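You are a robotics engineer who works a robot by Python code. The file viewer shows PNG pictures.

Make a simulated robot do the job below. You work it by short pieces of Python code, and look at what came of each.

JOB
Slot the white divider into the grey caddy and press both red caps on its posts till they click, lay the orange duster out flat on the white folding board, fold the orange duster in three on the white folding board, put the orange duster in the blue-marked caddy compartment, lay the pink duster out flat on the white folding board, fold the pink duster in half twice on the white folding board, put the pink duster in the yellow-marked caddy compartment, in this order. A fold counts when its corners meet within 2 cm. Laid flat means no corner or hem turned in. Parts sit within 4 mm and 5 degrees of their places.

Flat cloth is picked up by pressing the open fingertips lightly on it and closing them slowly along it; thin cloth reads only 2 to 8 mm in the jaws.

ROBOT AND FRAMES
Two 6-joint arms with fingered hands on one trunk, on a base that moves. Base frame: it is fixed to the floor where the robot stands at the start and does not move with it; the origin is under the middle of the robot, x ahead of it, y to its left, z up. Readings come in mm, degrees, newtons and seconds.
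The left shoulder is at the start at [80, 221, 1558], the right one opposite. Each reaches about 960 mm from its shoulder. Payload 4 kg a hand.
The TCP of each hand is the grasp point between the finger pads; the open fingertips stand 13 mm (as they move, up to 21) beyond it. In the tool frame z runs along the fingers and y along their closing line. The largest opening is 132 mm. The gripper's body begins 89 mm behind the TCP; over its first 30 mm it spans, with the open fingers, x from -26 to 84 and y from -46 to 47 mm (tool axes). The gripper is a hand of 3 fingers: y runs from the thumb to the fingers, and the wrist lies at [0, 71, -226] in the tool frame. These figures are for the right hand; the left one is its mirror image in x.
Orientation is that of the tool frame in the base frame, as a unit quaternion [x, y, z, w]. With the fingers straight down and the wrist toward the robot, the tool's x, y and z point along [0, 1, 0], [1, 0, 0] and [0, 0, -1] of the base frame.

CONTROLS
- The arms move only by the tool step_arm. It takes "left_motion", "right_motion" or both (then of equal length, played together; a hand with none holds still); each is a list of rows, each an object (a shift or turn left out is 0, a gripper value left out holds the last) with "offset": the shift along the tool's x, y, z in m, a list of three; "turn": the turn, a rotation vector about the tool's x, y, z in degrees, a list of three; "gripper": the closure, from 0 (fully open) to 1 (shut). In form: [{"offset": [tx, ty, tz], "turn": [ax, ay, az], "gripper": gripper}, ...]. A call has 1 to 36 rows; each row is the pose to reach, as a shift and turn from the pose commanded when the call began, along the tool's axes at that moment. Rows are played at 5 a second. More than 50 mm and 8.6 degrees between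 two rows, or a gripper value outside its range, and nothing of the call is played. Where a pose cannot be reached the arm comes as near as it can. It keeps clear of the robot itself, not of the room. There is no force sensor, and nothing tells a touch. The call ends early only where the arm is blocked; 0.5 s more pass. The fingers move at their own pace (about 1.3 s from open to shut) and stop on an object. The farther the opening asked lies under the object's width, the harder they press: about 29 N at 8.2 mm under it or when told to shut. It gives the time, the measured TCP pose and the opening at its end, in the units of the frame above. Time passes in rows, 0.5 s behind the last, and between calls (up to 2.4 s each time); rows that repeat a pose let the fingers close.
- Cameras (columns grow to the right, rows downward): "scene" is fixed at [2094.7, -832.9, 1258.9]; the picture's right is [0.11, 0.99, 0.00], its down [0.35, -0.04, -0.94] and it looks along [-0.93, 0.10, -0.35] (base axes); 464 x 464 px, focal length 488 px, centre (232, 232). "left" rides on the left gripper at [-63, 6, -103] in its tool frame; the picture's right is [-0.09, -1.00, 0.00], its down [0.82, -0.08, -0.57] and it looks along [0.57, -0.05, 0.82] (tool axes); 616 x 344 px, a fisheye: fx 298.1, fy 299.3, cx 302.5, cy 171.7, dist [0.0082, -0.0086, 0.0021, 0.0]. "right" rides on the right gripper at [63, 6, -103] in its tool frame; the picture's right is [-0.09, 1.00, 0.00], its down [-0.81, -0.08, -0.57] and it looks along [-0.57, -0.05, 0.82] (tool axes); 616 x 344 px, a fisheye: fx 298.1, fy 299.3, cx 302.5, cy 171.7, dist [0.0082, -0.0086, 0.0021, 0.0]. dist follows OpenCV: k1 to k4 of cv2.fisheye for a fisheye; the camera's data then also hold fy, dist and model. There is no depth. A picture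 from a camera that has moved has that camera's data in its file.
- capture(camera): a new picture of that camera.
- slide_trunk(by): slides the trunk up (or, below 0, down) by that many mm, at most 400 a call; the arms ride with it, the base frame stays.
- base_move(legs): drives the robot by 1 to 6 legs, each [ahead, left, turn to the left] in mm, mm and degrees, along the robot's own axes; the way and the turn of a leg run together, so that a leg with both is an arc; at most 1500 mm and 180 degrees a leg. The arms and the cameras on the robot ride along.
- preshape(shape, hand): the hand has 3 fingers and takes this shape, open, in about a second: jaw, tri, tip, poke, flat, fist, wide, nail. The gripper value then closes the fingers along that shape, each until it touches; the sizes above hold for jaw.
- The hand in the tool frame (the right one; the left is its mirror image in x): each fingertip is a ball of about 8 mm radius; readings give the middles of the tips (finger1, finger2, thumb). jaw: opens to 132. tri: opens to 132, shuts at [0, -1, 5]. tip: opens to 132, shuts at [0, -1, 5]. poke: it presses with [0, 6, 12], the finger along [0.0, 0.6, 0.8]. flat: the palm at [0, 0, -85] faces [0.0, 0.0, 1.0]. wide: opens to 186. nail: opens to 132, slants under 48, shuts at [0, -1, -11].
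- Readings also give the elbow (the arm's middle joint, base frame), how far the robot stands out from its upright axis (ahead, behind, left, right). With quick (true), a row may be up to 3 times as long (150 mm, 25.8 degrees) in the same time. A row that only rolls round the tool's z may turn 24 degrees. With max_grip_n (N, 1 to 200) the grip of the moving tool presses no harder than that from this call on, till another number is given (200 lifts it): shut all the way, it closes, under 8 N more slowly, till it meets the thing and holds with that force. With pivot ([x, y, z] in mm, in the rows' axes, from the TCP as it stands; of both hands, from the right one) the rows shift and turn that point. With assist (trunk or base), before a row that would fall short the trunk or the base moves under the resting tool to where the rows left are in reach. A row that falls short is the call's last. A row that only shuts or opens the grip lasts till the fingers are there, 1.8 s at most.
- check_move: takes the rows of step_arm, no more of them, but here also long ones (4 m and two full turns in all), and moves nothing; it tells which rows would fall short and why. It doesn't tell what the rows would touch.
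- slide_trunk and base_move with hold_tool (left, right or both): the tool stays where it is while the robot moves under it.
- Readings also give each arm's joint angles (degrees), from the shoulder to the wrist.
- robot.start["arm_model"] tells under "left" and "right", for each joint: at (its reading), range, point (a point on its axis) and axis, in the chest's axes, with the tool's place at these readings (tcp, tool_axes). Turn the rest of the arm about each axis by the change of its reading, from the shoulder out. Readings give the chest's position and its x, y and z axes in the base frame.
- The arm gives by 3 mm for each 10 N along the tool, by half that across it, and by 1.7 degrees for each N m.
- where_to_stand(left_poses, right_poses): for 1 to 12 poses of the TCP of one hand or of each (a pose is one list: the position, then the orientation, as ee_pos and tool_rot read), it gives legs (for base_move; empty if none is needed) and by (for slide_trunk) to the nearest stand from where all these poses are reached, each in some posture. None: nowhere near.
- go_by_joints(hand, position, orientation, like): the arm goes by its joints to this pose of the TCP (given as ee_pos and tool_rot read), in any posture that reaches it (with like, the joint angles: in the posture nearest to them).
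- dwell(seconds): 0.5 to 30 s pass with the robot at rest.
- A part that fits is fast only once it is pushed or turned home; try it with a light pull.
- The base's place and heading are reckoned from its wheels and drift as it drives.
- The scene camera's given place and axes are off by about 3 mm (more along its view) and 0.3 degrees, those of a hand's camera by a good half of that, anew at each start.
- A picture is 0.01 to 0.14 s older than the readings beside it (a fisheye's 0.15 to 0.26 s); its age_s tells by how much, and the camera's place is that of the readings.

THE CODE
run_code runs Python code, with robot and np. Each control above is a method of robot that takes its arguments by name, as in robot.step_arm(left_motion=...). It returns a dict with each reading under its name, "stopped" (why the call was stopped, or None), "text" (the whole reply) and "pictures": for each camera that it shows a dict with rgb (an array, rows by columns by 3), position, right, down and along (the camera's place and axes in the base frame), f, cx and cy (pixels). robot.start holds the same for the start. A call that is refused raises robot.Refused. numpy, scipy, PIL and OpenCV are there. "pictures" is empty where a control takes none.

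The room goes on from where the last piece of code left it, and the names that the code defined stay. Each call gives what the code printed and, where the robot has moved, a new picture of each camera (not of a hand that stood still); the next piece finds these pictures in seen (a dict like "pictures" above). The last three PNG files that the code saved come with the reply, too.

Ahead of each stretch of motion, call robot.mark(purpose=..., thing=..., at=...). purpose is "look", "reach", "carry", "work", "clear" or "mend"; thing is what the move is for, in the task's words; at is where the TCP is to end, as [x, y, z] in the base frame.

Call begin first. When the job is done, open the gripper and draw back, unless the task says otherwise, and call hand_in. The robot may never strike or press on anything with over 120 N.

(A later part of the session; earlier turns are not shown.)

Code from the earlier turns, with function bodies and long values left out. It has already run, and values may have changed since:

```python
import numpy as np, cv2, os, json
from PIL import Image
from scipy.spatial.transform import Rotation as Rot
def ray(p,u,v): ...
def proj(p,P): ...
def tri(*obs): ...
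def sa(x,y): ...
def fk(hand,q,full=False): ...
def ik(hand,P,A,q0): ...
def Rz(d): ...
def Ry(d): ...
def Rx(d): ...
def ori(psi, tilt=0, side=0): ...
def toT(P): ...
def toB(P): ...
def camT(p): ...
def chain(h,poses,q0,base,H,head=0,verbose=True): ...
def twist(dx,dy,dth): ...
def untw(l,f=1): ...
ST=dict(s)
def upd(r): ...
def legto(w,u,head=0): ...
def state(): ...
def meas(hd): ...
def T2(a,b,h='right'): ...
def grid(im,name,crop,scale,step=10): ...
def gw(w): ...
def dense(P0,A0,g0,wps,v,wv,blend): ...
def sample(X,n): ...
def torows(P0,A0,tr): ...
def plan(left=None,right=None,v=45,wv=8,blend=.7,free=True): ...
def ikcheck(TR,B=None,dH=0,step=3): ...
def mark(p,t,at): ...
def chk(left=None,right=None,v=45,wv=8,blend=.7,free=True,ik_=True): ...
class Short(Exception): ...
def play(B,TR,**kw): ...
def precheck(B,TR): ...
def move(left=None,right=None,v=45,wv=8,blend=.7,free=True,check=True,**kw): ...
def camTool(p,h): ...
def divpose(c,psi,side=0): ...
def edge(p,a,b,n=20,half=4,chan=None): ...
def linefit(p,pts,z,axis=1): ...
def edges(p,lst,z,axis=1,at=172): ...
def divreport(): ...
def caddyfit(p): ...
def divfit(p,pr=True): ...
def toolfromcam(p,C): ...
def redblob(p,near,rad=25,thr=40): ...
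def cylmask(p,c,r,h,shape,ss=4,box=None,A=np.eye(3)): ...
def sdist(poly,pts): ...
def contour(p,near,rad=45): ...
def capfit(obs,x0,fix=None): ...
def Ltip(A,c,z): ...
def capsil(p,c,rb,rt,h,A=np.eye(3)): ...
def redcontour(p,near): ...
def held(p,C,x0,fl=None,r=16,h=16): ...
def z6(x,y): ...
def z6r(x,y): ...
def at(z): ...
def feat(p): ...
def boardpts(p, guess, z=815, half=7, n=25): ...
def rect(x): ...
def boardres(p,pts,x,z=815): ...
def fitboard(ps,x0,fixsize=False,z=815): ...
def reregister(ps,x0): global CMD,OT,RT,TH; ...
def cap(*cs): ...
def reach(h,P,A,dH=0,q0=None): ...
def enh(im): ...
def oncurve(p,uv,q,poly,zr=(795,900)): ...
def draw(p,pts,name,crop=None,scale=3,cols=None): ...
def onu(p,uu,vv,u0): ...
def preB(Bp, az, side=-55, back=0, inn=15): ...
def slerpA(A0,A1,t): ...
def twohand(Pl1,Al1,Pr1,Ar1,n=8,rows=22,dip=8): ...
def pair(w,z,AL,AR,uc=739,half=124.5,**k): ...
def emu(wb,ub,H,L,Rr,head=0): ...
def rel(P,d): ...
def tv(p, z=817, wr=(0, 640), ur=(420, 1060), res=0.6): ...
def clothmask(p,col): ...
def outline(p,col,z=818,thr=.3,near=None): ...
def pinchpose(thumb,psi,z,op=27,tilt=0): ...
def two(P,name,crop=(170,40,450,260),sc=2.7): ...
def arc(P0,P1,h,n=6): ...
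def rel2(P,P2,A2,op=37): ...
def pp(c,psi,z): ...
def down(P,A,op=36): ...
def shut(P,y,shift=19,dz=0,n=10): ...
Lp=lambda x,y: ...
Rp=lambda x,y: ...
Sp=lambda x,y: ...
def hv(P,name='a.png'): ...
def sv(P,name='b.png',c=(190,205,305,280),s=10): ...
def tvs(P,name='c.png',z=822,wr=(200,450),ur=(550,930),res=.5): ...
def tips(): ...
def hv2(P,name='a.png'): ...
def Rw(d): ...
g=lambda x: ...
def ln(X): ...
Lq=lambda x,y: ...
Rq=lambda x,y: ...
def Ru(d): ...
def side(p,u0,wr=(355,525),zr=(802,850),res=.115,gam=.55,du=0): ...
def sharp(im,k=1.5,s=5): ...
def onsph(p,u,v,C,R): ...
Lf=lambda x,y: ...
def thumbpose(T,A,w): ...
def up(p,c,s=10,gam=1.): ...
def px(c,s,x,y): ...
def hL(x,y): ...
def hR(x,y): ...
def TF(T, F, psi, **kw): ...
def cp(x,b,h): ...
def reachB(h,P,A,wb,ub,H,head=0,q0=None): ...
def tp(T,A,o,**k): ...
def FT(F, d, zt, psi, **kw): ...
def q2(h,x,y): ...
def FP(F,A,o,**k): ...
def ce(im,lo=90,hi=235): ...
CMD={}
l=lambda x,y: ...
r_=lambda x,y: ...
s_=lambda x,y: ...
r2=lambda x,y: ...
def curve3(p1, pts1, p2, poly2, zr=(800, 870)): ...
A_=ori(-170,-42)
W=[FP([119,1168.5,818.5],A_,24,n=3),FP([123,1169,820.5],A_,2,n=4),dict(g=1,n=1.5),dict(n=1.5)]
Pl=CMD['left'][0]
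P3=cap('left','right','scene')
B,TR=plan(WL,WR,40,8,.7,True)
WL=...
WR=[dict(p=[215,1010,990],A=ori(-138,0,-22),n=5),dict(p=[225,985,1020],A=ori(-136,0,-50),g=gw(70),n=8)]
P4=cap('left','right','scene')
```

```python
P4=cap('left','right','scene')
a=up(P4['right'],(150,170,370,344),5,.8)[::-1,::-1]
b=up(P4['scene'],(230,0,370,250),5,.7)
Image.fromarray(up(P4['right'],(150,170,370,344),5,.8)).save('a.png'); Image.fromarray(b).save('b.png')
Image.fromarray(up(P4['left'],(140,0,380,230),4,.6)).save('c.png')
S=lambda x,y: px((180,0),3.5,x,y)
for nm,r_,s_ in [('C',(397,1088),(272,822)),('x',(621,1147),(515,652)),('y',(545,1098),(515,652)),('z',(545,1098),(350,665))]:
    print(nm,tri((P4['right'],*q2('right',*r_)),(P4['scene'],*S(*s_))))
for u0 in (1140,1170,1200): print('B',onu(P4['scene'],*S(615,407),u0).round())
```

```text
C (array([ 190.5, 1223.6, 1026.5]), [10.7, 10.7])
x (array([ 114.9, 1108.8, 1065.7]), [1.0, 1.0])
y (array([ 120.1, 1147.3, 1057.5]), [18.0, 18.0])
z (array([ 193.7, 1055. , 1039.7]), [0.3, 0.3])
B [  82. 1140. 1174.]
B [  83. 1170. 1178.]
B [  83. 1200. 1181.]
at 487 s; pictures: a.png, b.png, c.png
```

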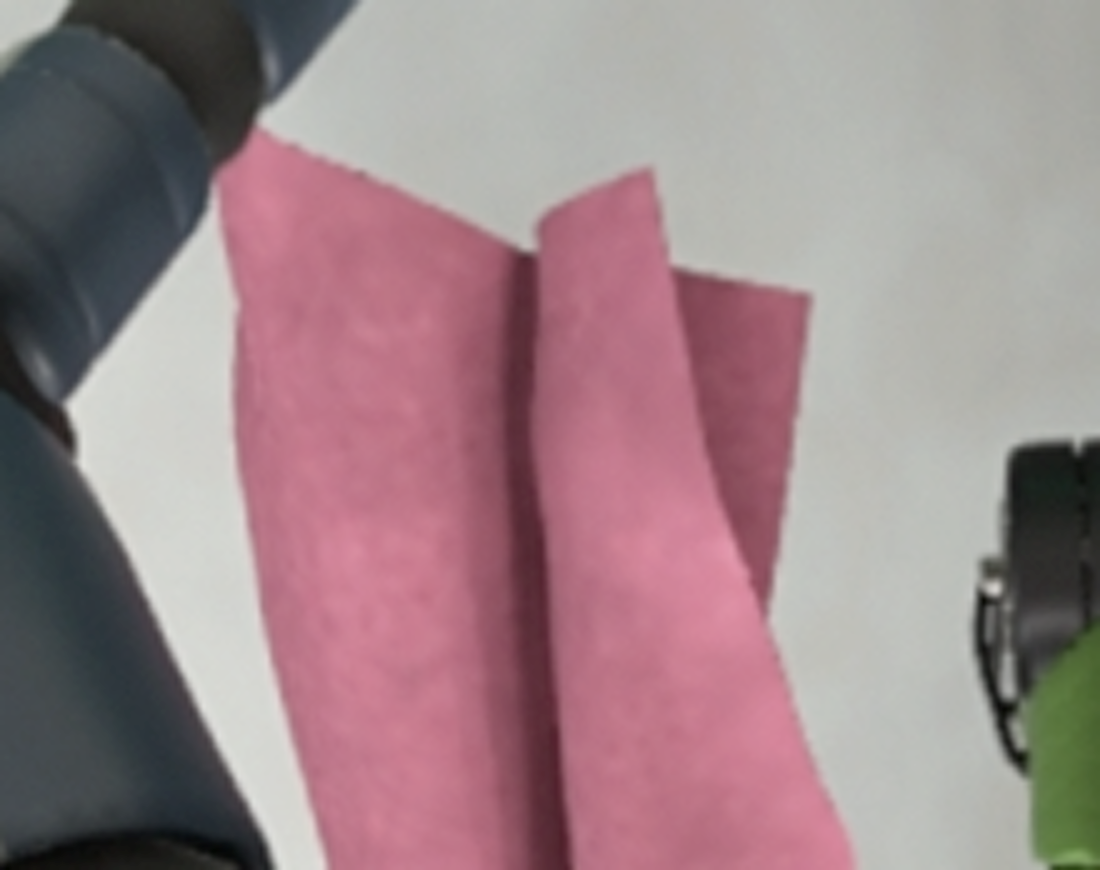

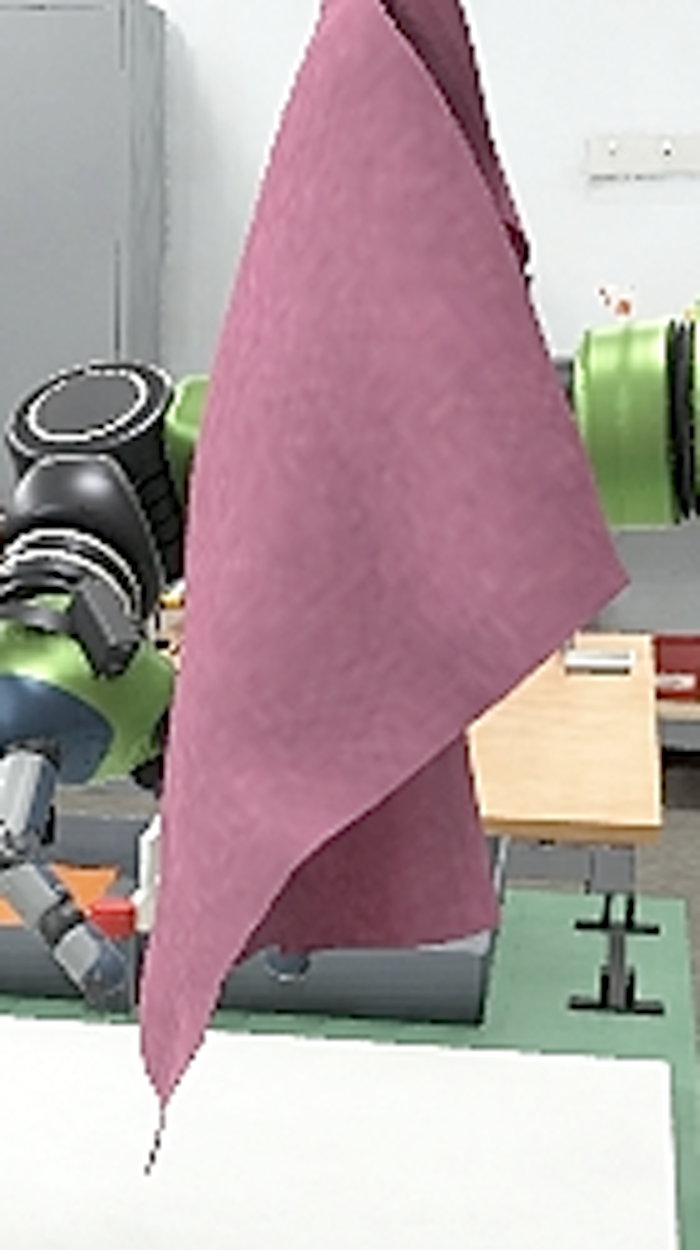

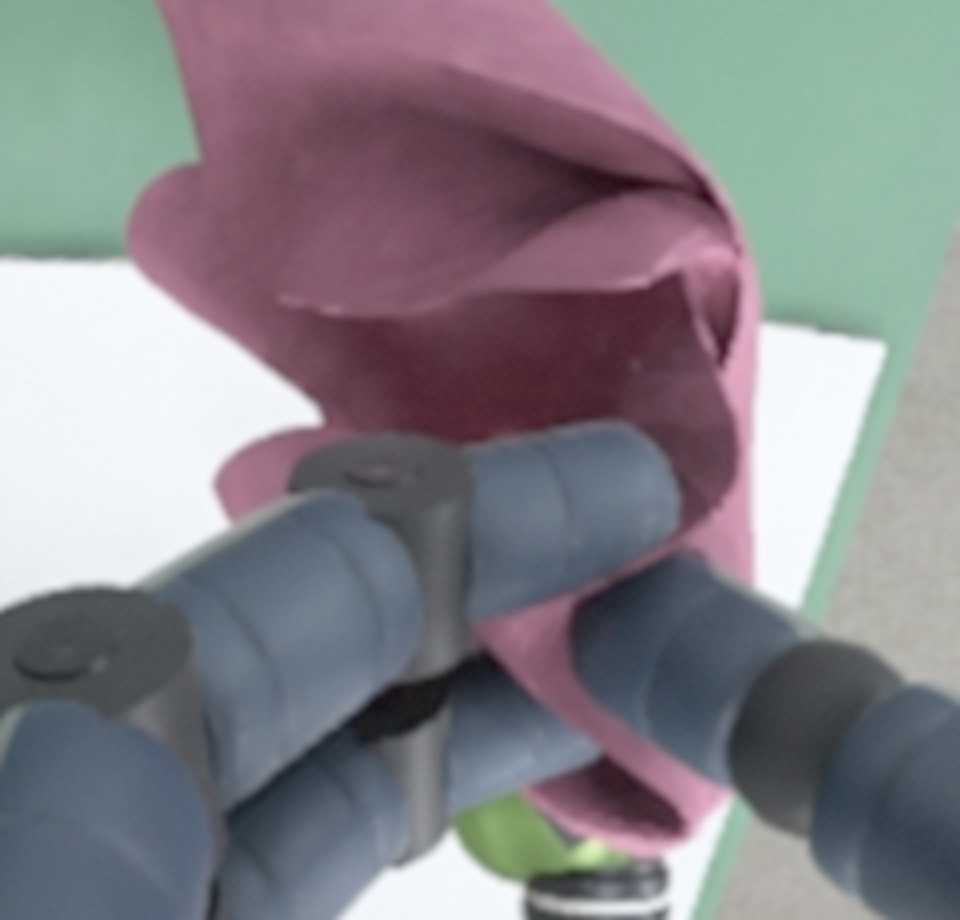

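```python
for z in (1180,1230):
  for tl in (0,15,30):
    q=ST['left_joint angles']; out=[]
    for psi,t in ((-130,-15),(-90,0),(-50,tl*.6),(-20,tl)):
        q,e=reach('left',[170,1130,z+(1335-z)*(-20-psi)/150*.6],ori(psi,t),q0=q); out.append((q,e))
    print(z,tl,out[1:])
print(reach('right',[210,1060,1065],ori(-150,0,-50)),reach('right',[210,1060,1020],ori(-150,0,-50)),reach('right',[170,1040,1065],ori(-165,0,-50)))
Image.fromarray(up(P4['left'],(200,0,360,130),8,.6)).save('c.png')
```

```text
1180 0 [([-32.0, 17.0, 0.0, 113.0, -53.0, -115.0, -98.0], 95.2), ([-26.0, 7.0, 0.0, 116.0, -29.0, -115.0, -47.0], 160.7), ([-23.0, 3.0, 0.0, 116.0, 4.0, -115.0, 6.0], 170.5)]
1180 15 [([-32.0, 17.0, 0.0, 113.0, -53.0, -115.0, -98.0], 95.2), ([-24.0, 5.0, 0.0, 120.0, -19.0, -115.0, -41.0], 138.3), ([-23.0, 2.0, 0.0, 120.0, 2.0, -115.0, 5.0], 123.6)]
1180 30 [([-32.0, 17.0, 0.0, 113.0, -53.0, -115.0, -98.0], 95.2), ([-22.0, 3.0, 0.0, 122.0, -12.0, -115.0, -37.0], 114.5), ([-24.0, 1.0, 0.0, 124.0, 1.0, -115.0, 4.0], 76.4)]
1230 0 [([-34.0, 20.0, 0.0, 115.0, -59.0, -115.0, -104.0], 106.4), ([-27.0, 7.0, 0.0, 121.0, -33.0, -115.0, -52.0], 178.3), ([-23.0, 2.0, 0.0, 123.0, 4.0, -115.0, 7.0], 192.1)]
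1230 15 [([-34.0, 20.0, 0.0, 115.0, -59.0, -115.0, -104.0], 106.4), ([-24.0, 5.0, 0.0, 125.0, -21.0, -115.0, -43.0], 156.9), ([-23.0, 1.0, 0.0, 127.0, 2.0, -115.0, 5.0], 144.9)]
1230 30 [([-34.0, 20.0, 0.0, 115.0, -59.0, -115.0, -104.0], 106.4), ([-22.0, 3.0, 0.0, 127.0, -13.0, -115.0, -38.0], 133.4), ([-24.0, 1.0, 0.0, 130.0, 0.0, -115.0, 4.0], 97.6)]
([-0.0, 18.0, 0.0, 78.0, 58.0, -78.0, 166.0], 0.0) ([-0.0, 18.0, 0.0, 70.0, 60.0, -74.0, 159.0], 0.0) ([4.0, 4.0, 0.0, 95.0, 57.0, -70.0, 172.0], 11.8)
at 487 s; pictures: c.png
```

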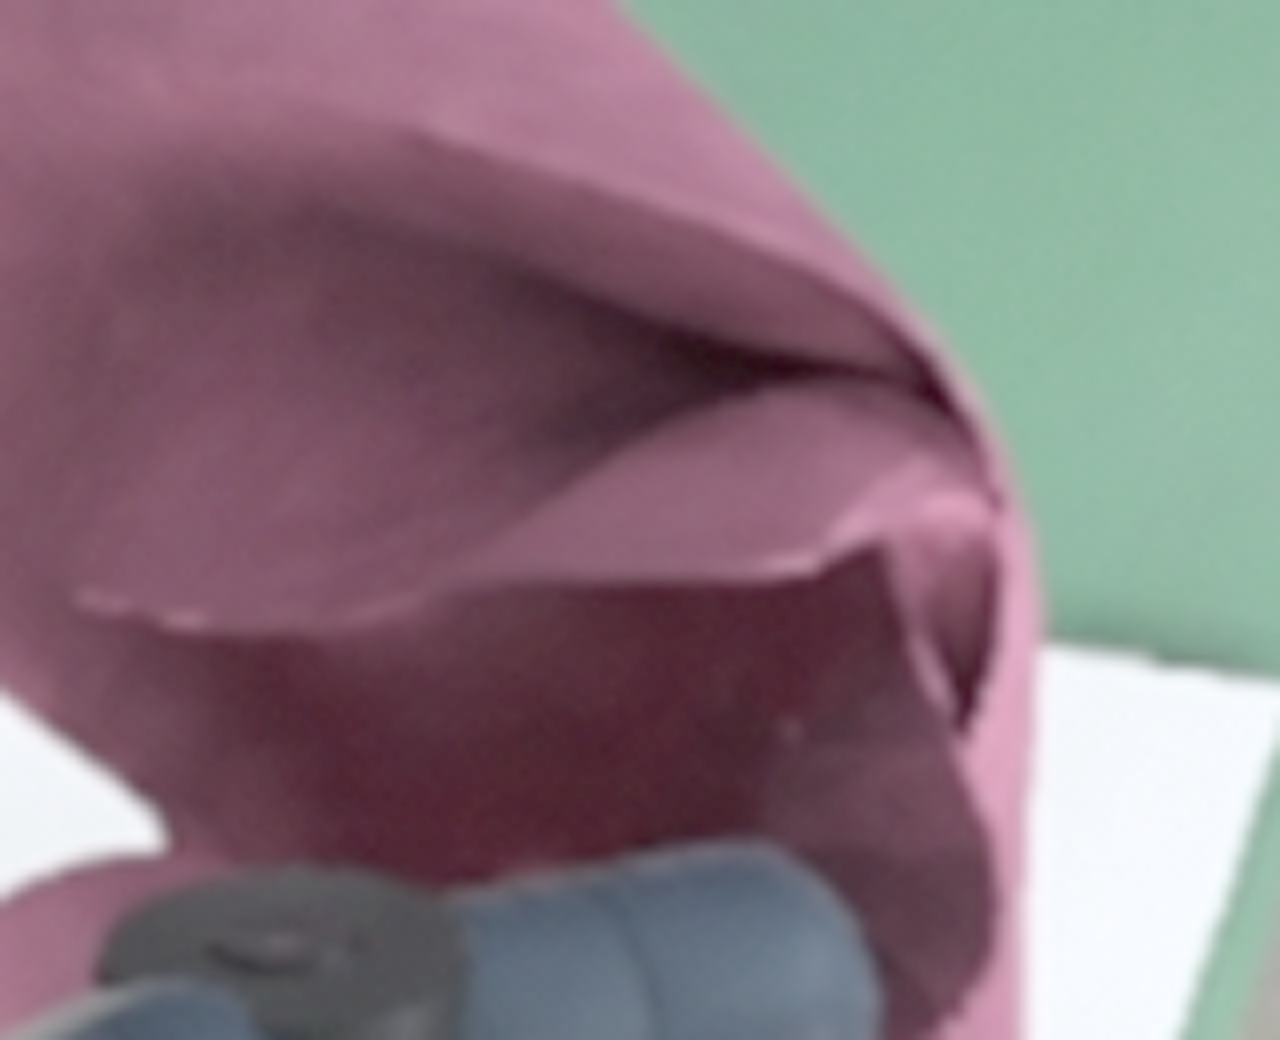

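```python
L8=lambda x,y: px((200,0),8,x,y); L4=lambda x,y: px((140,0),4,x,y); S5=lambda x,y: px((230,0),5,x,y); R5=lambda x,y: px((150,170),5,x,y)
for nm,l in [('K2',L8(80,600)),('K2b',L8(200,630)),('K2c',L8(430,590)),('lobe1',L4(130,230)),('lobe2',L4(218,480)),('K1',L8(885,545))]:
    for sn,s in [('B',S5(630,580)),('dark',S5(530,265)),('dark2',S5(510,222)),('x',S5(497,925))]:
        X,e=tri((P4['left'],*l),(P4['scene'],*s))
        if e[0]<6: print(nm,sn,X,e)
# epipolar line of scene's B in the left picture
im=g(P4['left']['rgb']); im=cv2.resize(im,None,fx=2,fy=2,interpolation=cv2.INTER_CUBIC)
for u0 in range(1080,1290,20):
    X=onu(P4['scene'],*S5(630,580),u0); uv=proj(P4['left'],X); print(u0,X.round(),uv.round())
    cv2.circle(im,tuple(int(2*t) for t in uv),3,(0,255,255),-1); cv2.putText(im,str(u0),tuple(int(2*t)+4 for t in uv),0,.4,(255,255,0),1)
Image.fromarray(im).save('a.png')
```

```text
K2 dark [ 119.  1146.5 1256.2] [4.6, 4.6]
K2 dark2 [ 121.  1149.1 1266. ] [0.8, 0.8]
K2b dark2 [ 125.2 1147.9 1267. ] [5.0, 5.0]
lobe1 x [ 112.  1114.2 1068.5] [0.3, 0.3]
lobe2 dark [ 116.6 1117.2 1255.3] [1.1, 1.1]
lobe2 dark2 [ 118.7 1121.7 1265.7] [2.7, 2.7]
1080 [  81. 1080. 1167.] [141. 118.]
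1100 [  81. 1100. 1170.] [141.  98.]
1120 [  82. 1120. 1172.] [142.  76.]
1140 [  82. 1140. 1174.] [144.  53.]
1160 [  82. 1160. 1177.] [146.  29.]
1180 [  82. 1180. 1179.] [150.   4.]
1200 [  83. 1200. 1182.] [154. -21.]
1220 [  83. 1220. 1184.] [159. -47.]
1240 [  83. 1240. 1186.] [166. -73.]
1260 [  83. 1260. 1189.] [173. -98.]
1280 [  84. 1280. 1191.] [ 181. -122.]
at 487 s; pictures: a.png
```

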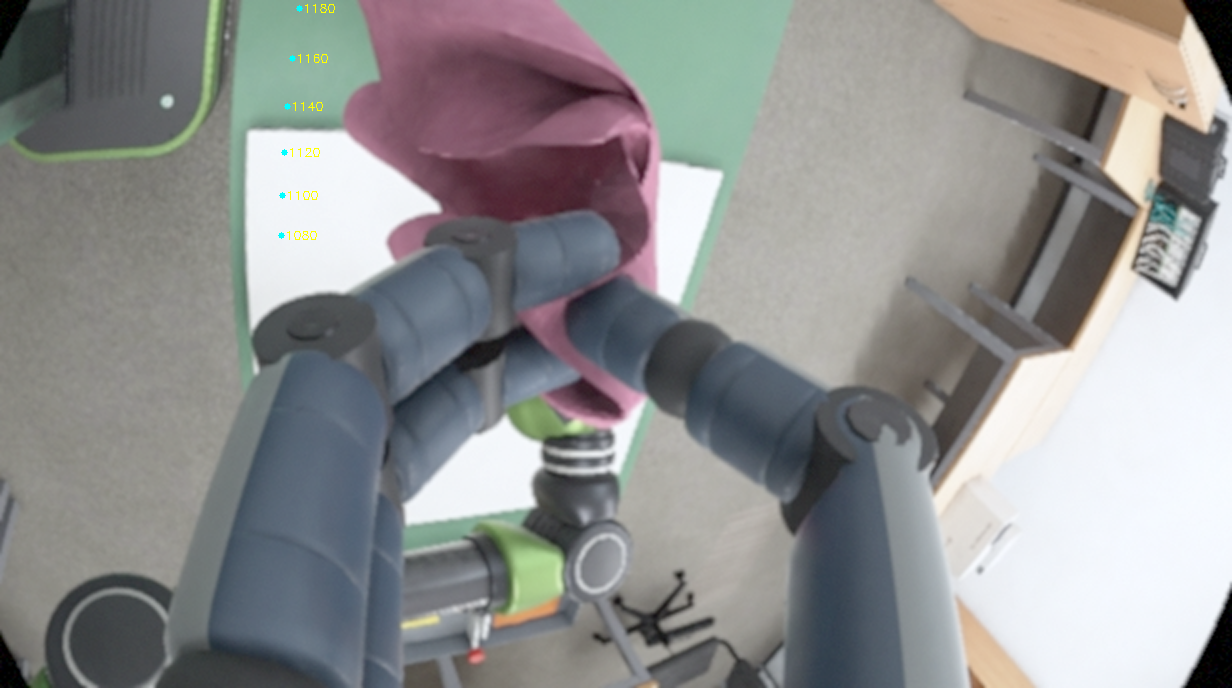

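```python
pin=np.array([150,1139,1331.])
print('cam',np.round(P4['right']['position']),np.round(P4['left']['position']))
for nm,r_ in [('corner2',R5(652,168)),('shoulder2',R5(540,220)),('hem mid',R5(720,510)),('hem top',R5(850,860)),('C',R5(250,122)),('valley',R5(520,255))]:
    o,d=ray(P4['right'],*r_)
    print(nm,[( (o+d*t).round().tolist(),round(np.linalg.norm(o+d*t-pin))) for t in (160,190,220,250)])
    X,e=tri((P4['right'],*r_),(P4['left'],*L4(218,480))); print('   with left lobe2',X,e)
for s in [S5(147,1170),S5(160,1105),S5(240,965),S5(285,950)]:
    print([tri((P4['right'],*r_),(P4['scene'],*s)) for r_ in (R5(652,168),R5(540,220),R5(250,122))])
```

```text
cam [ 303.  897. 1038.] [  90. 1193. 1425.]
corner2 [([209.0, 1026.0, 1039.0], 319), ([191.0, 1050.0, 1039.0], 308), ([173.0, 1074.0, 1039.0], 300), ([156.0, 1098.0, 1040.0], 294)]
   with left lobe2 [ 170.4 1038.1 1042.5] [23.8, 23.8]
shoulder2 [([219.0, 1032.0, 1044.0], 314), ([203.0, 1058.0, 1045.0], 302), ([187.0, 1083.0, 1046.0], 293), ([172.0, 1109.0, 1047.0], 286)]
   with left lobe2 [ 176.5 1042.8 1048. ] [30.9, 30.9]
hem mid [([208.0, 1019.0, 1076.0], 288), ([190.0, 1042.0, 1083.0], 269), ([172.0, 1065.0, 1090.0], 253), ([154.0, 1088.0, 1097.0], 240)]
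   with left lobe2 [ 156.3 1057.7 1093.6] [17.4, 17.4]
hem top [([208.0, 1002.0, 1111.0], 265), ([190.0, 1022.0, 1125.0], 240), ([173.0, 1042.0, 1139.0], 216), ([155.0, 1062.0, 1153.0], 194)]
   with left lobe2 [ 133.5 1081.  1168.2] [3.0, 3.0]
C [([246.0, 1046.0, 1032.0], 328), ([235.0, 1074.0, 1031.0], 319), ([225.0, 1102.0, 1029.0], 313), ([214.0, 1130.0, 1028.0], 310)]
   with left lobe2 [ 198.5 1035.4 1031.9] [48.2, 48.2]
valley [([221.0, 1034.0, 1047.0], 311), ([206.0, 1059.0, 1049.0], 298), ([190.0, 1085.0, 1051.0], 288), ([175.0, 1111.0, 1053.0], 281)]
   with left lobe2 [ 177.1 1045.  1052.3] [32.1, 32.1]
[(array([ 197.8, 1085.6, 1007.5]), [41.6, 41.6]), (array([ 190.8, 1127.1, 1019.1]), [38.3, 38.3]), (array([ 192.5, 1208.6, 1021.3]), [8.9, 8.9])]
[(array([ 204.6, 1063.5, 1014.2]), [31.5, 31.5]), (array([ 198.6, 1100.4, 1024. ]), [28.9, 28.9]), (array([ 200.7, 1172.3, 1025.1]), [3.1, 3.1])]
[(array([ 196.4, 1046.1, 1035.5]), [4.3, 4.3]), (array([ 192.6, 1077.9, 1043.3]), [2.9, 2.9]), (array([ 203.6, 1115.4, 1039.3]), [18.3, 18.3])]
[(array([ 182. , 1061. , 1040.6]), [1.3, 1.3]), (array([ 178.7, 1095.1, 1048.8]), [2.6, 2.6]), (array([ 192.9, 1129.6, 1043.5]), [25.2, 25.2])]
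at 487 s; pictures: none, as the robot has not moved
```

```python
Pl,Al=meas('left')
mark('carry','pink duster',Pl+[0,0,-115])
move(left=[dict(p=Pl+[0,0,-115],A=Al)],v=28)
P5=cap('left','right','scene')
Image.fromarray(up(P5['right'],(130,0,430,344),3.5,.8)[::-1,::-1]).save('a.png')
Image.fromarray(up(P5['scene'],(220,20,380,320),4.5,.7)).save('b.png')
```

```text
left at [ 148.5 1142.1 1220.5] err [-0.   3.5 -0.6] rot [0.1 0.  0.1] w 6.6 H 1557.4 t 488.6
at 489 s; pictures: scene, left, a.png, b.png
```

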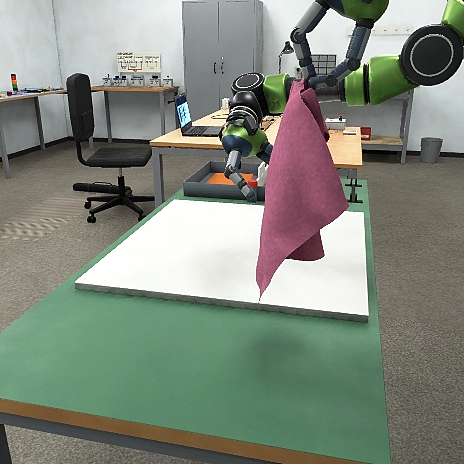

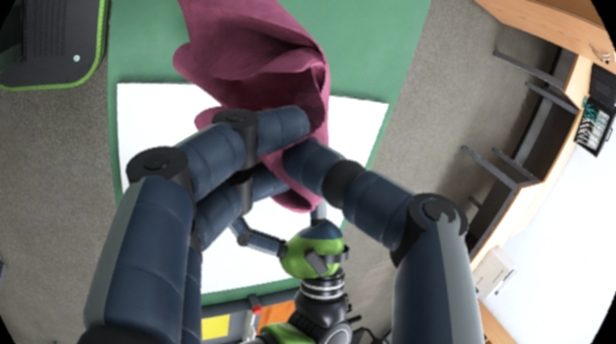

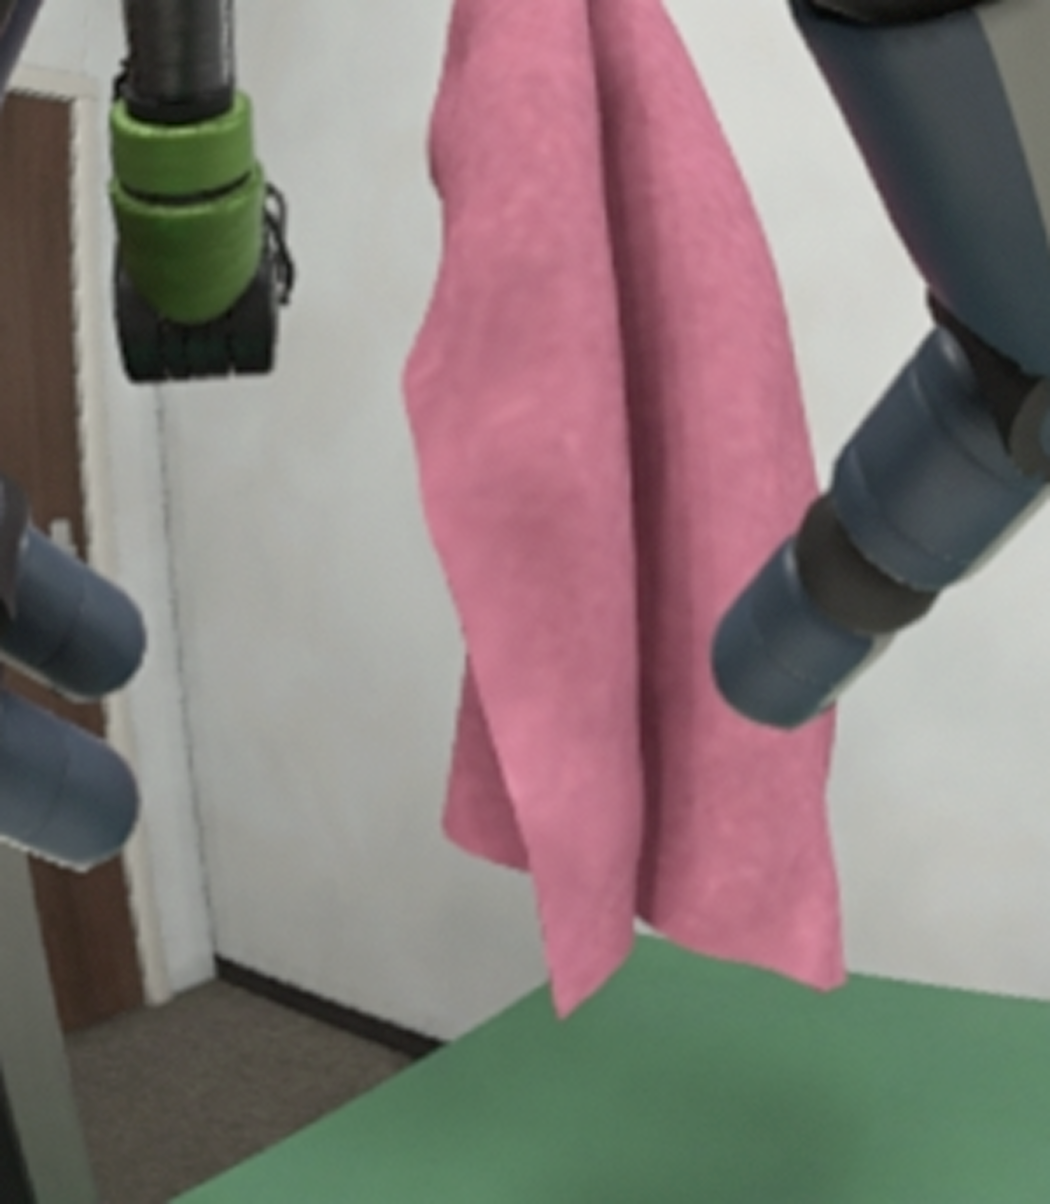

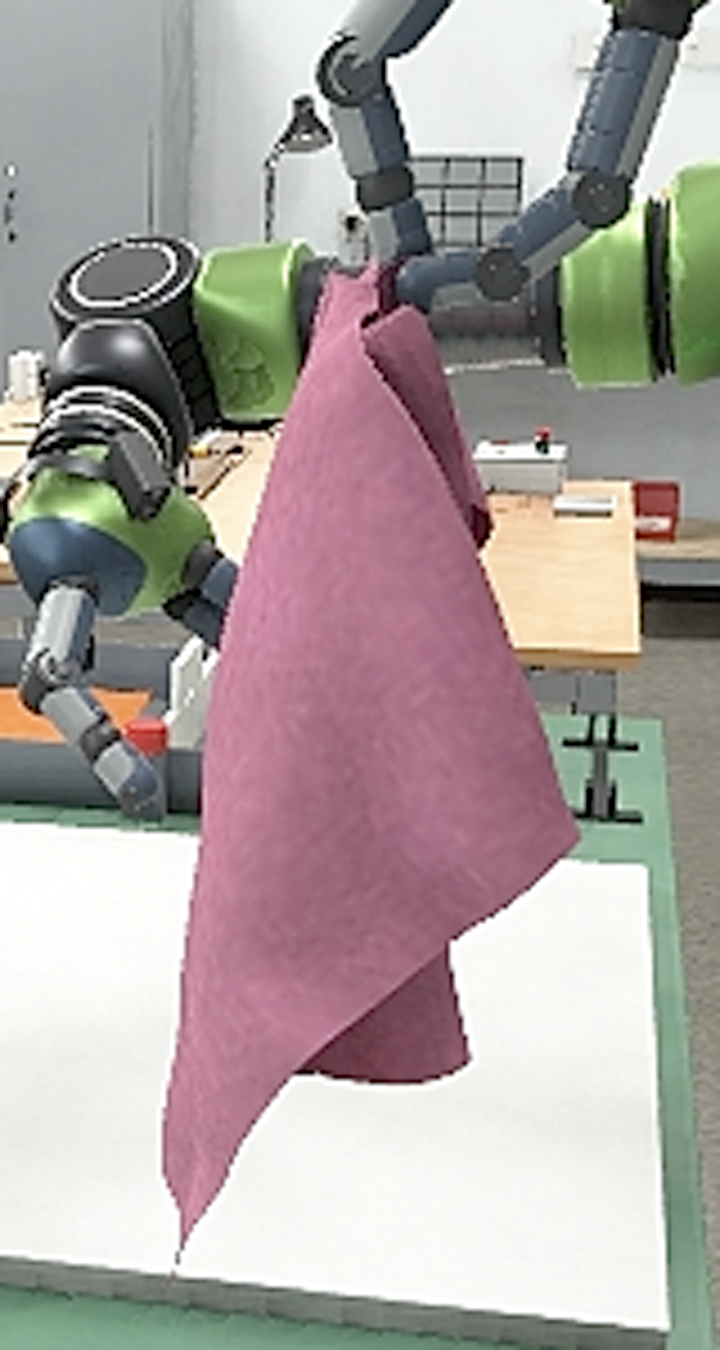

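```python
dv=meas('left')[0]-Pl; print(dv)
def shifted(p,d): return dict(p,position=np.array(p['position'])+d)
s4=shifted(P4['scene'],dv); r4=shifted(P4['right'],dv); l4=shifted(P4['left'],dv)
S45=lambda x,y: px((220,20),4.5,x,y); R35=lambda x,y: px((130,0),3.5,1049-x,1203-y)
pin=meas('left')[0]+[2,0,-4]
def rep(nm,*o):
    X,e=tri(*o); print(nm,X,e,round(np.linalg.norm(X-pin))); return X
Bc=rep('B',(s4,*S5(630,580)),(P5['scene'],*S45(581,838)))
Cc=rep('C',(s4,*S5(147,1170)),(P5['scene'],*S45(174,1276)))
rep('C2',(s4,*S5(162,1108)),(P5['scene'],*S45(183,1245)))
rep('C3',(s4,*S5(142,1045)),(P5['scene'],*S45(164,1175)))
rep('bend',(s4,*S5(300,860)),(P5['scene'],*S45(300,1070)))
Dc=rep('D',(r4,*R5(652,168)),(P5['right'],*R35(562,1020)))
rep('sh',(r4,*R5(540,220)),(P5['right'],*R35(633,945)))
rep('x',(r4,*R5(812,295)),(P5['right'],*R35(444,828)))
rep('foldC',(r4,*R5(250,122)),(P5['right'],*R35(832,992)))
rep('bulge',(P5['left'],*L4(218,480)),(P5['right'],*R35(403,380)))
rep('K2',(P5['left'],*L8(80,600)),(P5['right'],*R35(430,150)),(P5['scene'],*S45(490,530)))
rep('top',(P5['left'],*L8(990,480)),(P5['scene'],*S45(365,335)))
rep('K1',(P5['left'],*L8(885,545)),(P5['scene'],*S45(408,303)))
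Image.fromarray(up(P5['scene'],(280,65,345,150),14,.7)).save('b.png')
```

```text
[  -0.     3.5 -115.6]
B [  82.1 1211.9 1067. ] [0.6, 0.6] 179
C [ 206.7 1171.9  885.6] [0.8, 0.8] 337
C2 [ 196.5 1211.5  919.5] [0.3, 0.3] 308
C3 [ 209.7 1173.3  925.1] [0.1, 0.1] 299
bend [ 157.1 1245.7 1000.1] [0.4, 0.4] 240
D [ 181.1 1066.9  923.8] [0.1, 0.1] 304
sh [ 182.  1095.9  930.8] [0.3, 0.3] 291
x [ 119.2 1103.2  949.6] [0.8, 0.8] 272
foldC [ 221.  1123.   913.3] [2.9, 2.9] 312
bulge [ 128.7 1087.4 1069.3] [0.7, 0.7] 159
K2 [ 115.  1140.5 1144.2] [11.0, 12.1, 1.5] 81
top [ 155.  1176.5 1204.6] [0.5, 0.5] 37
K1 [ 143.8 1174.1 1213.9] [1.2, 1.2] 33
at 489 s; pictures: b.png
```

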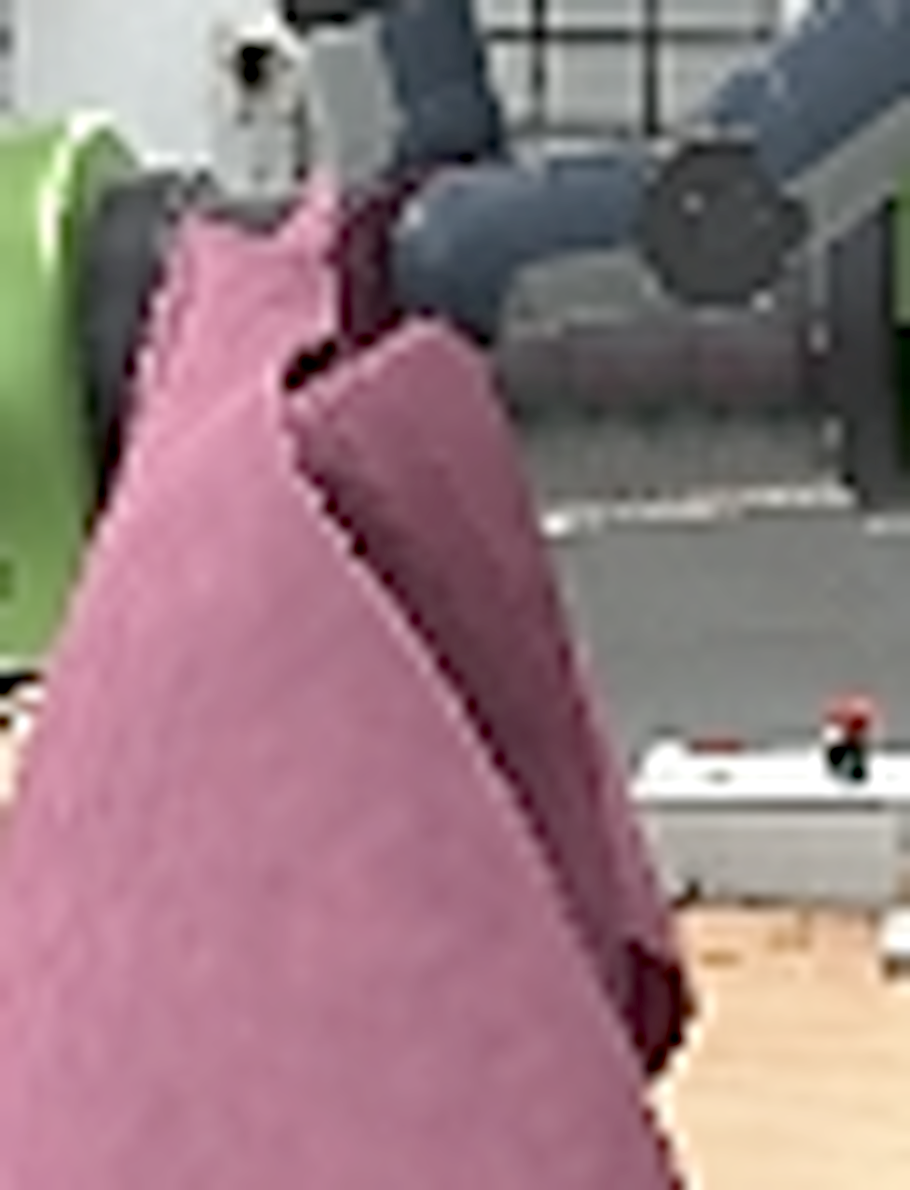

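```python
def lean(az,inc): # rotate so that a vertical hand points toward azimuth az, inc degrees from vertical
    a=np.radians(az); return Rot.from_rotvec(np.radians(inc)*np.array([np.sin(a),-np.cos(a),0])).as_matrix()
print((lean(0,30)@ori(0))[:,2].round(2))
for az in (0,-30):
  for inc in (35,45,55):
    q=ST['left_joint angles']; out=[]
    for t in (.25,.5,.75,1):
        A=lean(10+(az-10)*t,25+(inc-25)*min(1,t*1.3))@ori(-170+125*t)
        q,e=reach('left',[160,1142,1220-10*t],A,q0=q); out.append((q,e))
    print(az,inc,out[1:])
print([k for k in robot.start.keys()])
print([l for l in robot.start['text'].split('\n') if 'trunk' in l.lower()][:5])
```

```text
[ 0.5  0.  -0.9]
0 35 [([-41.0, 9.0, 0.0, 122.0, -66.0, -111.0, -92.0], 0.0), ([-38.0, 6.0, 0.0, 124.0, -56.0, -115.0, -62.0], 38.5), ([-33.0, 0.0, 0.0, 128.0, -34.0, -115.0, -26.0], 74.0)]
0 45 [([-44.0, 6.0, 0.0, 123.0, -69.0, -107.0, -86.0], 0.0), ([-42.0, 4.0, 0.0, 124.0, -61.0, -115.0, -55.0], 16.7), ([-36.0, -0.0, 0.0, 128.0, -38.0, -115.0, -21.0], 46.8)]
0 55 [([-46.0, 3.0, 0.0, 123.0, -72.0, -103.0, -80.0], 0.0), ([-45.0, 2.0, 0.0, 124.0, -65.0, -114.0, -46.0], 0.0), ([-40.0, -1.0, 0.0, 128.0, -42.0, -115.0, -16.0], 20.2)]
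-30 35 [([-38.0, 8.0, 0.0, 126.0, -56.0, -110.0, -90.0], 0.0), ([-32.0, 4.0, 0.0, 129.0, -40.0, -115.0, -60.0], 32.2), ([-23.0, -1.0, 0.0, 131.0, -12.0, -115.0, -27.0], 66.6)]
-30 45 [([-39.0, 4.0, 0.0, 128.0, -58.0, -105.0, -84.0], 0.0), ([-33.0, 3.0, 0.0, 131.0, -41.0, -115.0, -54.0], 5.8), ([-22.0, -1.0, 0.0, 133.0, -10.0, -115.0, -25.0], 35.8)]
-30 55 [([-41.0, -0.0, 0.0, 129.0, -60.0, -100.0, -77.0], 0.0), ([-35.0, -3.0, 0.0, 133.0, -41.0, -107.0, -46.0], 0.0), ([-22.0, -1.0, 0.0, 135.0, -8.0, -115.0, -23.0], 4.8)]
['stopped', 'text', 'clock', 'left_ee_pos', 'left_tool_rot', 'left_width', 'left_shape', 'left_fingertips', 'left_joint angles', 'left_elbow', 'right_ee_pos', 'right_tool_rot', 'right_width', 'right_shape', 'right_fingertips', 'right_joint angles', 'right_elbow', 'trunk travel left (down, up)', 'robot x, y, heading', 'stands out', 'chest position', 'chest axes', 'pictures', 'arm_model']
['trunk travel left (down, up): [-811.0, 29.0]']
at 489 s; pictures: none, as the robot has not moved
```

```python
def frame(z,y):
    z=np.array(z,float); z/=np.linalg.norm(z); y=np.array(y,float); y-=z*(y@z); y/=np.linalg.norm(y); return np.stack([np.cross(y,z),y,z],1)
Ar0=meas('right')[1]
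for zz in ([.74,.3,-.6],[.8,.27,-.5],[.88,.22,-.35],[.6,.35,-.7]):
    Ab=frame(zz,[.14,-.94,-.32]); G=np.array([101,1213.5,1071.])-4.5*Ab[:,2]
    WR=[dict(p=[110,975,1035],A=slerpA(Ar0,Ab,.35)),dict(p=[25,1080,1065],A=slerpA(Ar0,Ab,.75)),dict(p=G+[-62,-14,8],A=Ab,g=gw(60)),dict(p=G,A=Ab)]
    q=ST['right_joint angles']; out=[]
    for w in WR: q,e=reach('right',w['p'],w['A'],q0=q); out.append((q,e))
    print(zz,out)
    B,TR=plan(None,WR,40,8,.7,True); print(precheck(B,TR)[1][:300])
print(ST['stands out'],toT(ST['left_elbow']),toT(ST['right_elbow']))
```

```text
[0.74, 0.3, -0.6] [([7.0, -3.0, 0.0, 105.0, 58.0, -89.0, 126.0], 0.0), ([-23.0, -30.0, 0.0, 128.0, 50.0, -49.0, 100.0], 0.0), ([-54.0, -23.0, 0.0, 119.0, 15.0, -22.0, 115.0], 0.0), ([-46.0, -15.0, 0.0, 111.0, 33.0, -26.0, 96.0], 0.0)]
every row is in reach
[0.8, 0.27, -0.5] [([7.0, -4.0, 0.0, 107.0, 58.0, -87.0, 125.0], 0.0), ([-27.0, -33.0, 0.0, 128.0, 49.0, -40.0, 98.0], 0.0), ([-59.0, -23.0, 0.0, 116.0, -9.0, -14.0, 134.0], 0.0), ([-49.0, -16.0, 0.0, 109.0, 27.0, -16.0, 97.0], 0.0)]
every row is in reach
[0.88, 0.22, -0.35] [([7.0, -7.0, 0.0, 110.0, 57.0, -83.0, 124.0], 0.0), ([-34.0, -35.0, 0.0, 126.0, 45.0, -25.0, 97.0], 0.0), ([-65.0, -23.0, 0.0, 110.0, 96.0, 13.0, 23.0], 0.0), ([-54.0, -16.0, 0.0, 103.0, 124.0, 3.0, -5.0], 0.0)]
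right hand would fall short: row 16, 17 (row 16: joint 6 at its end (1 is at the shoulder); short by 27.0 mm and 6.0 degrees; another posture of the arm reaches the last pose; with assist the robot looks for a place from which the rows are in reach)
[0.6, 0.35, -0.7] [([8.0, -0.0, 0.0, 102.0, 60.0, -92.0, 127.0], 0.0), ([-18.0, -26.0, 0.0, 127.0, 54.0, -62.0, 103.0], 0.0), ([-46.0, -21.0, 0.0, 121.0, 35.0, -36.0, 103.0], 0.0), ([-40.0, -12.0, 0.0, 113.0, 42.0, -40.0, 95.0], 0.0)]
every row is in reach
[681.0, 290.0, 321.0, 338.0] [-217.5 1282.1 1182.3] [ -40.3  847.9 1248.8]
at 489 s; pictures: scene
```

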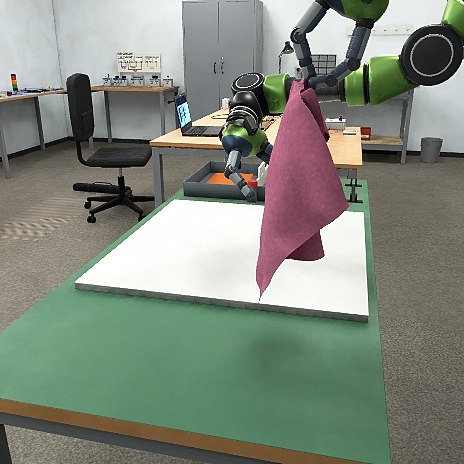

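```python
Ab=frame([.72,.31,-.62],[.14,-.94,-.32]); G=np.array([101,1213.5,1071.])-4.5*Ab[:,2]
WR=[dict(p=[110,975,1035],A=slerpA(Ar0,Ab,.35)),dict(p=[25,1080,1062],A=slerpA(Ar0,Ab,.75)),dict(p=G+[-58,-12,6],A=Ab,g=gw(60))]
mark('reach','pink duster, corner of the snagged hem',G)
move(right=WR,v=42)
P6=cap('left','right','scene')
hv2(P6,'a.png'); sv(P6,'b.png',c=(230,20,440,320),s=4)
```

```text
right at [  38.9 1200.2 1080.5] err [-0.9  0.1  0.7] rot [0.3 0.  0.2] w 59.4 H 1556.0 t 493.2
at 493 s; pictures: scene, right, a.png, b.png
```

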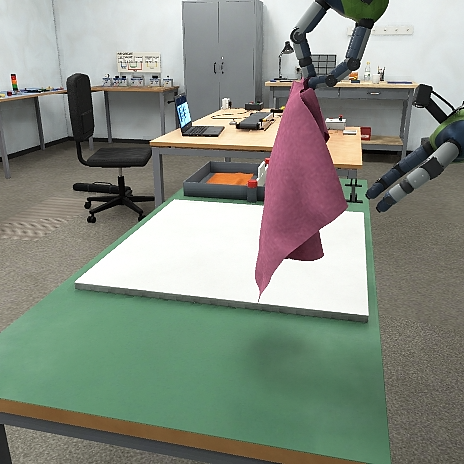

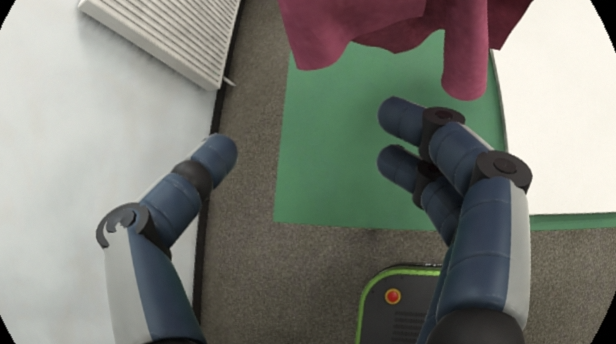

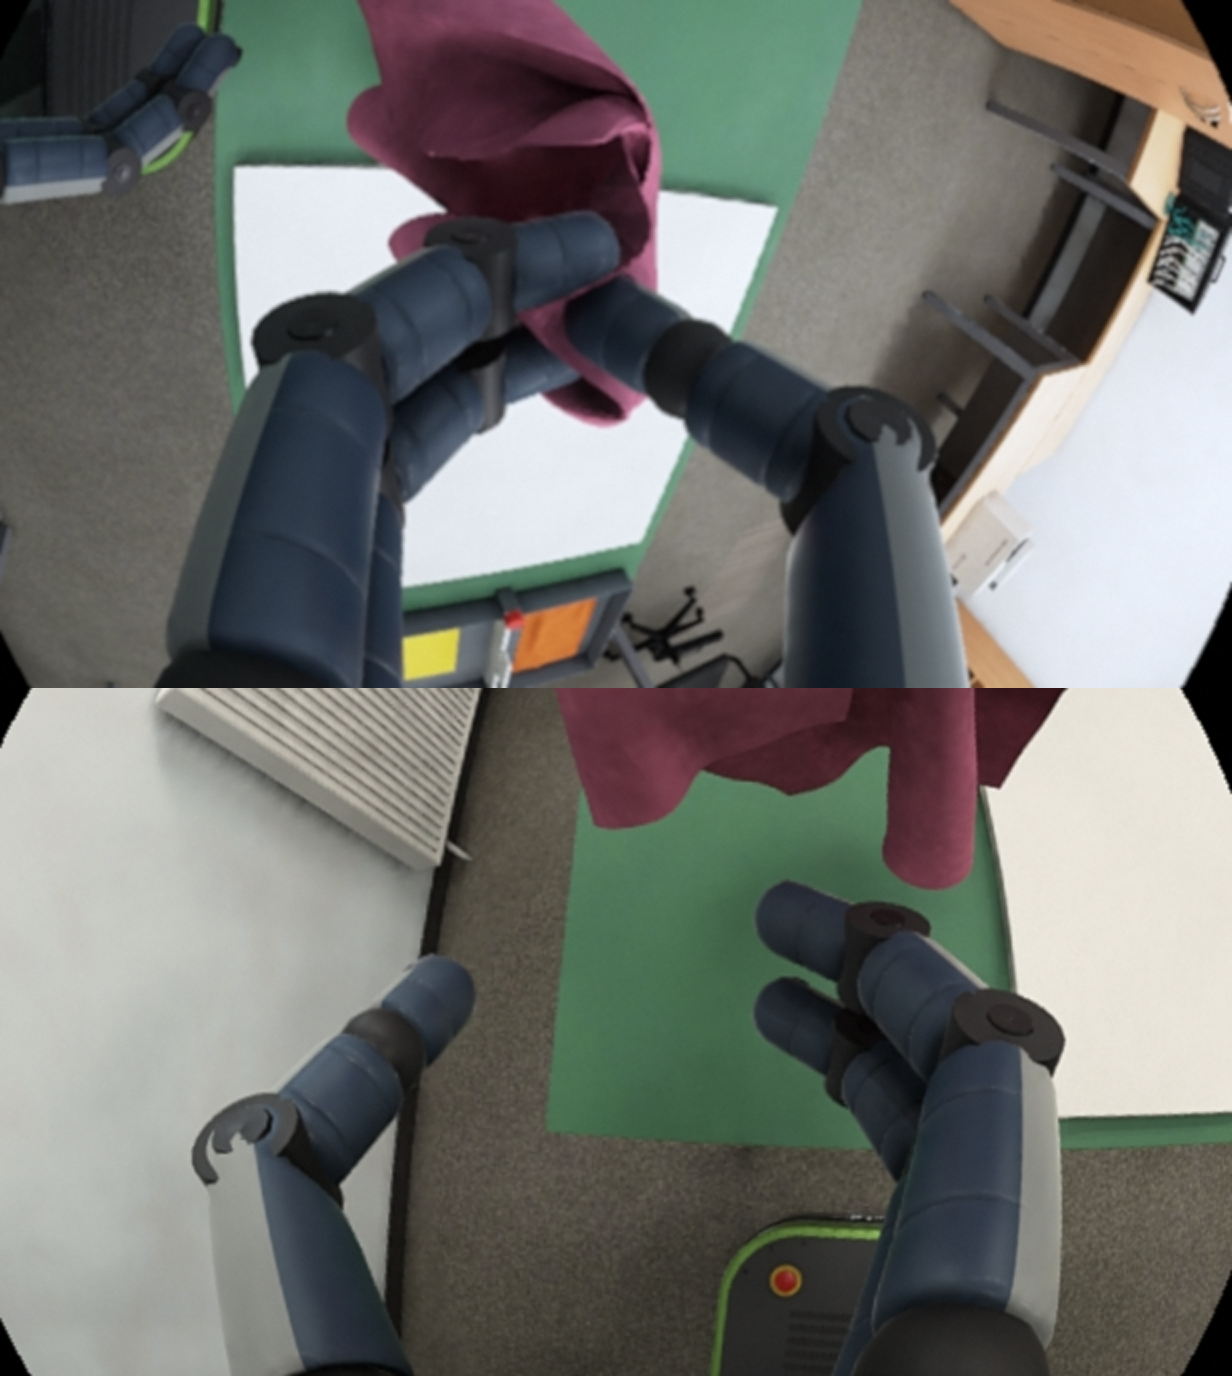

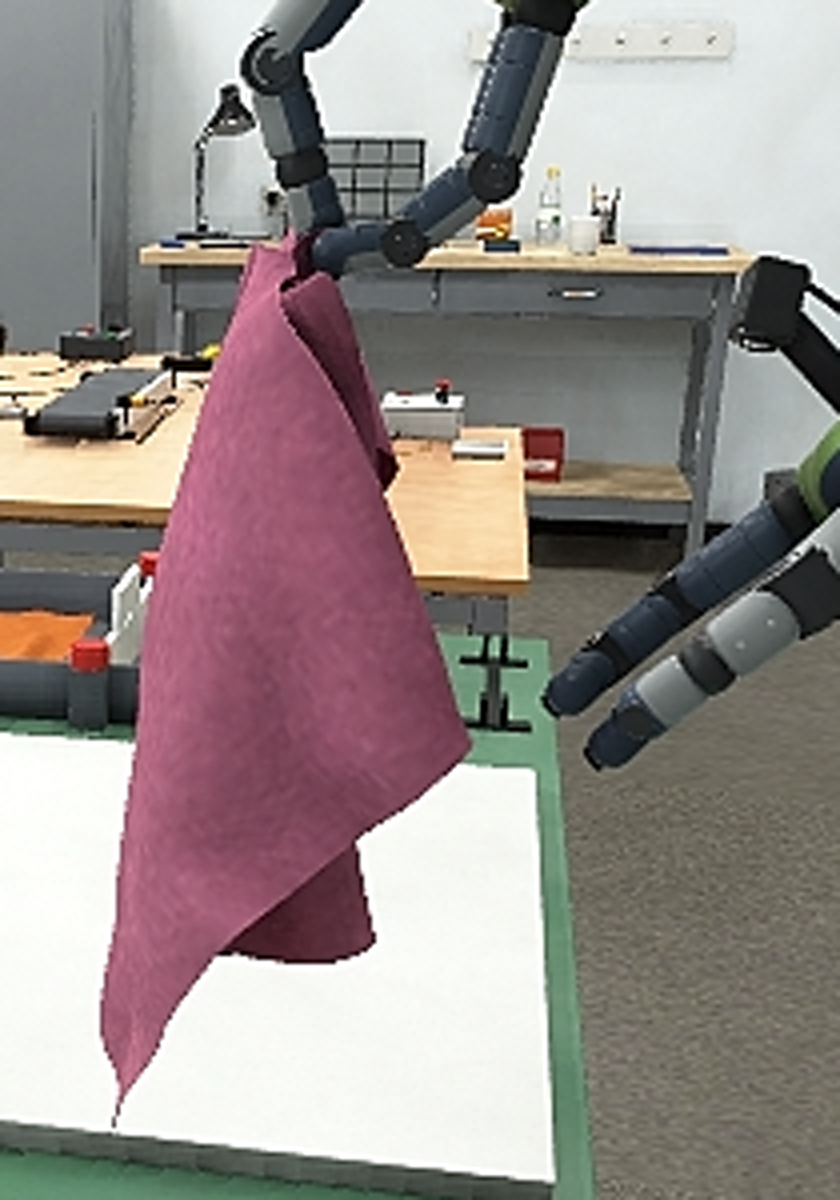

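```python
Image.fromarray(up(P6['right'],(265,0,545,115),5,.55)).save('a.png')
print(np.round(P6['right']['position']))
for nm,X in [('P',Bc),('C',Cc),('D',Dc),('x',[119,1103,950]),('K2',[121,1152,1150]),('bend',[157,1246,1000])]:
    uv=proj(P6['right'],X); print(nm,uv.round(),((uv-[265,0])*5).round())
o,d=ray(P6['right'],*q2('right',845,720))
for t in range(100,320,25): X=o+d*t; print(t,X.round(),(2*proj(P6['left'],X)).round())
```

```text
[   9. 1155. 1188.]
P [300.  78.] [177. 392.]
C [401.  58.] [682. 288.]
D [499.  55.] [1171.  275.]
x [479. 100.] [1068.  501.]
K2 [ 381. -147.] [ 580. -735.]
bend [301.  44.] [181. 218.]
100 [  74. 1151. 1112.] [261. 109.]
125 [  90. 1150. 1093.] [311. 101.]
150 [ 107. 1149. 1074.] [353.  96.]
175 [ 123. 1148. 1055.] [389.  92.]
200 [ 139. 1147. 1036.] [419.  89.]
225 [ 156. 1146. 1017.] [445.  87.]
250 [ 172. 1146.  998.] [468.  85.]
275 [ 188. 1145.  979.] [488.  84.]
300 [ 205. 1144.  960.] [505.  83.]
at 493 s; pictures: a.png
```

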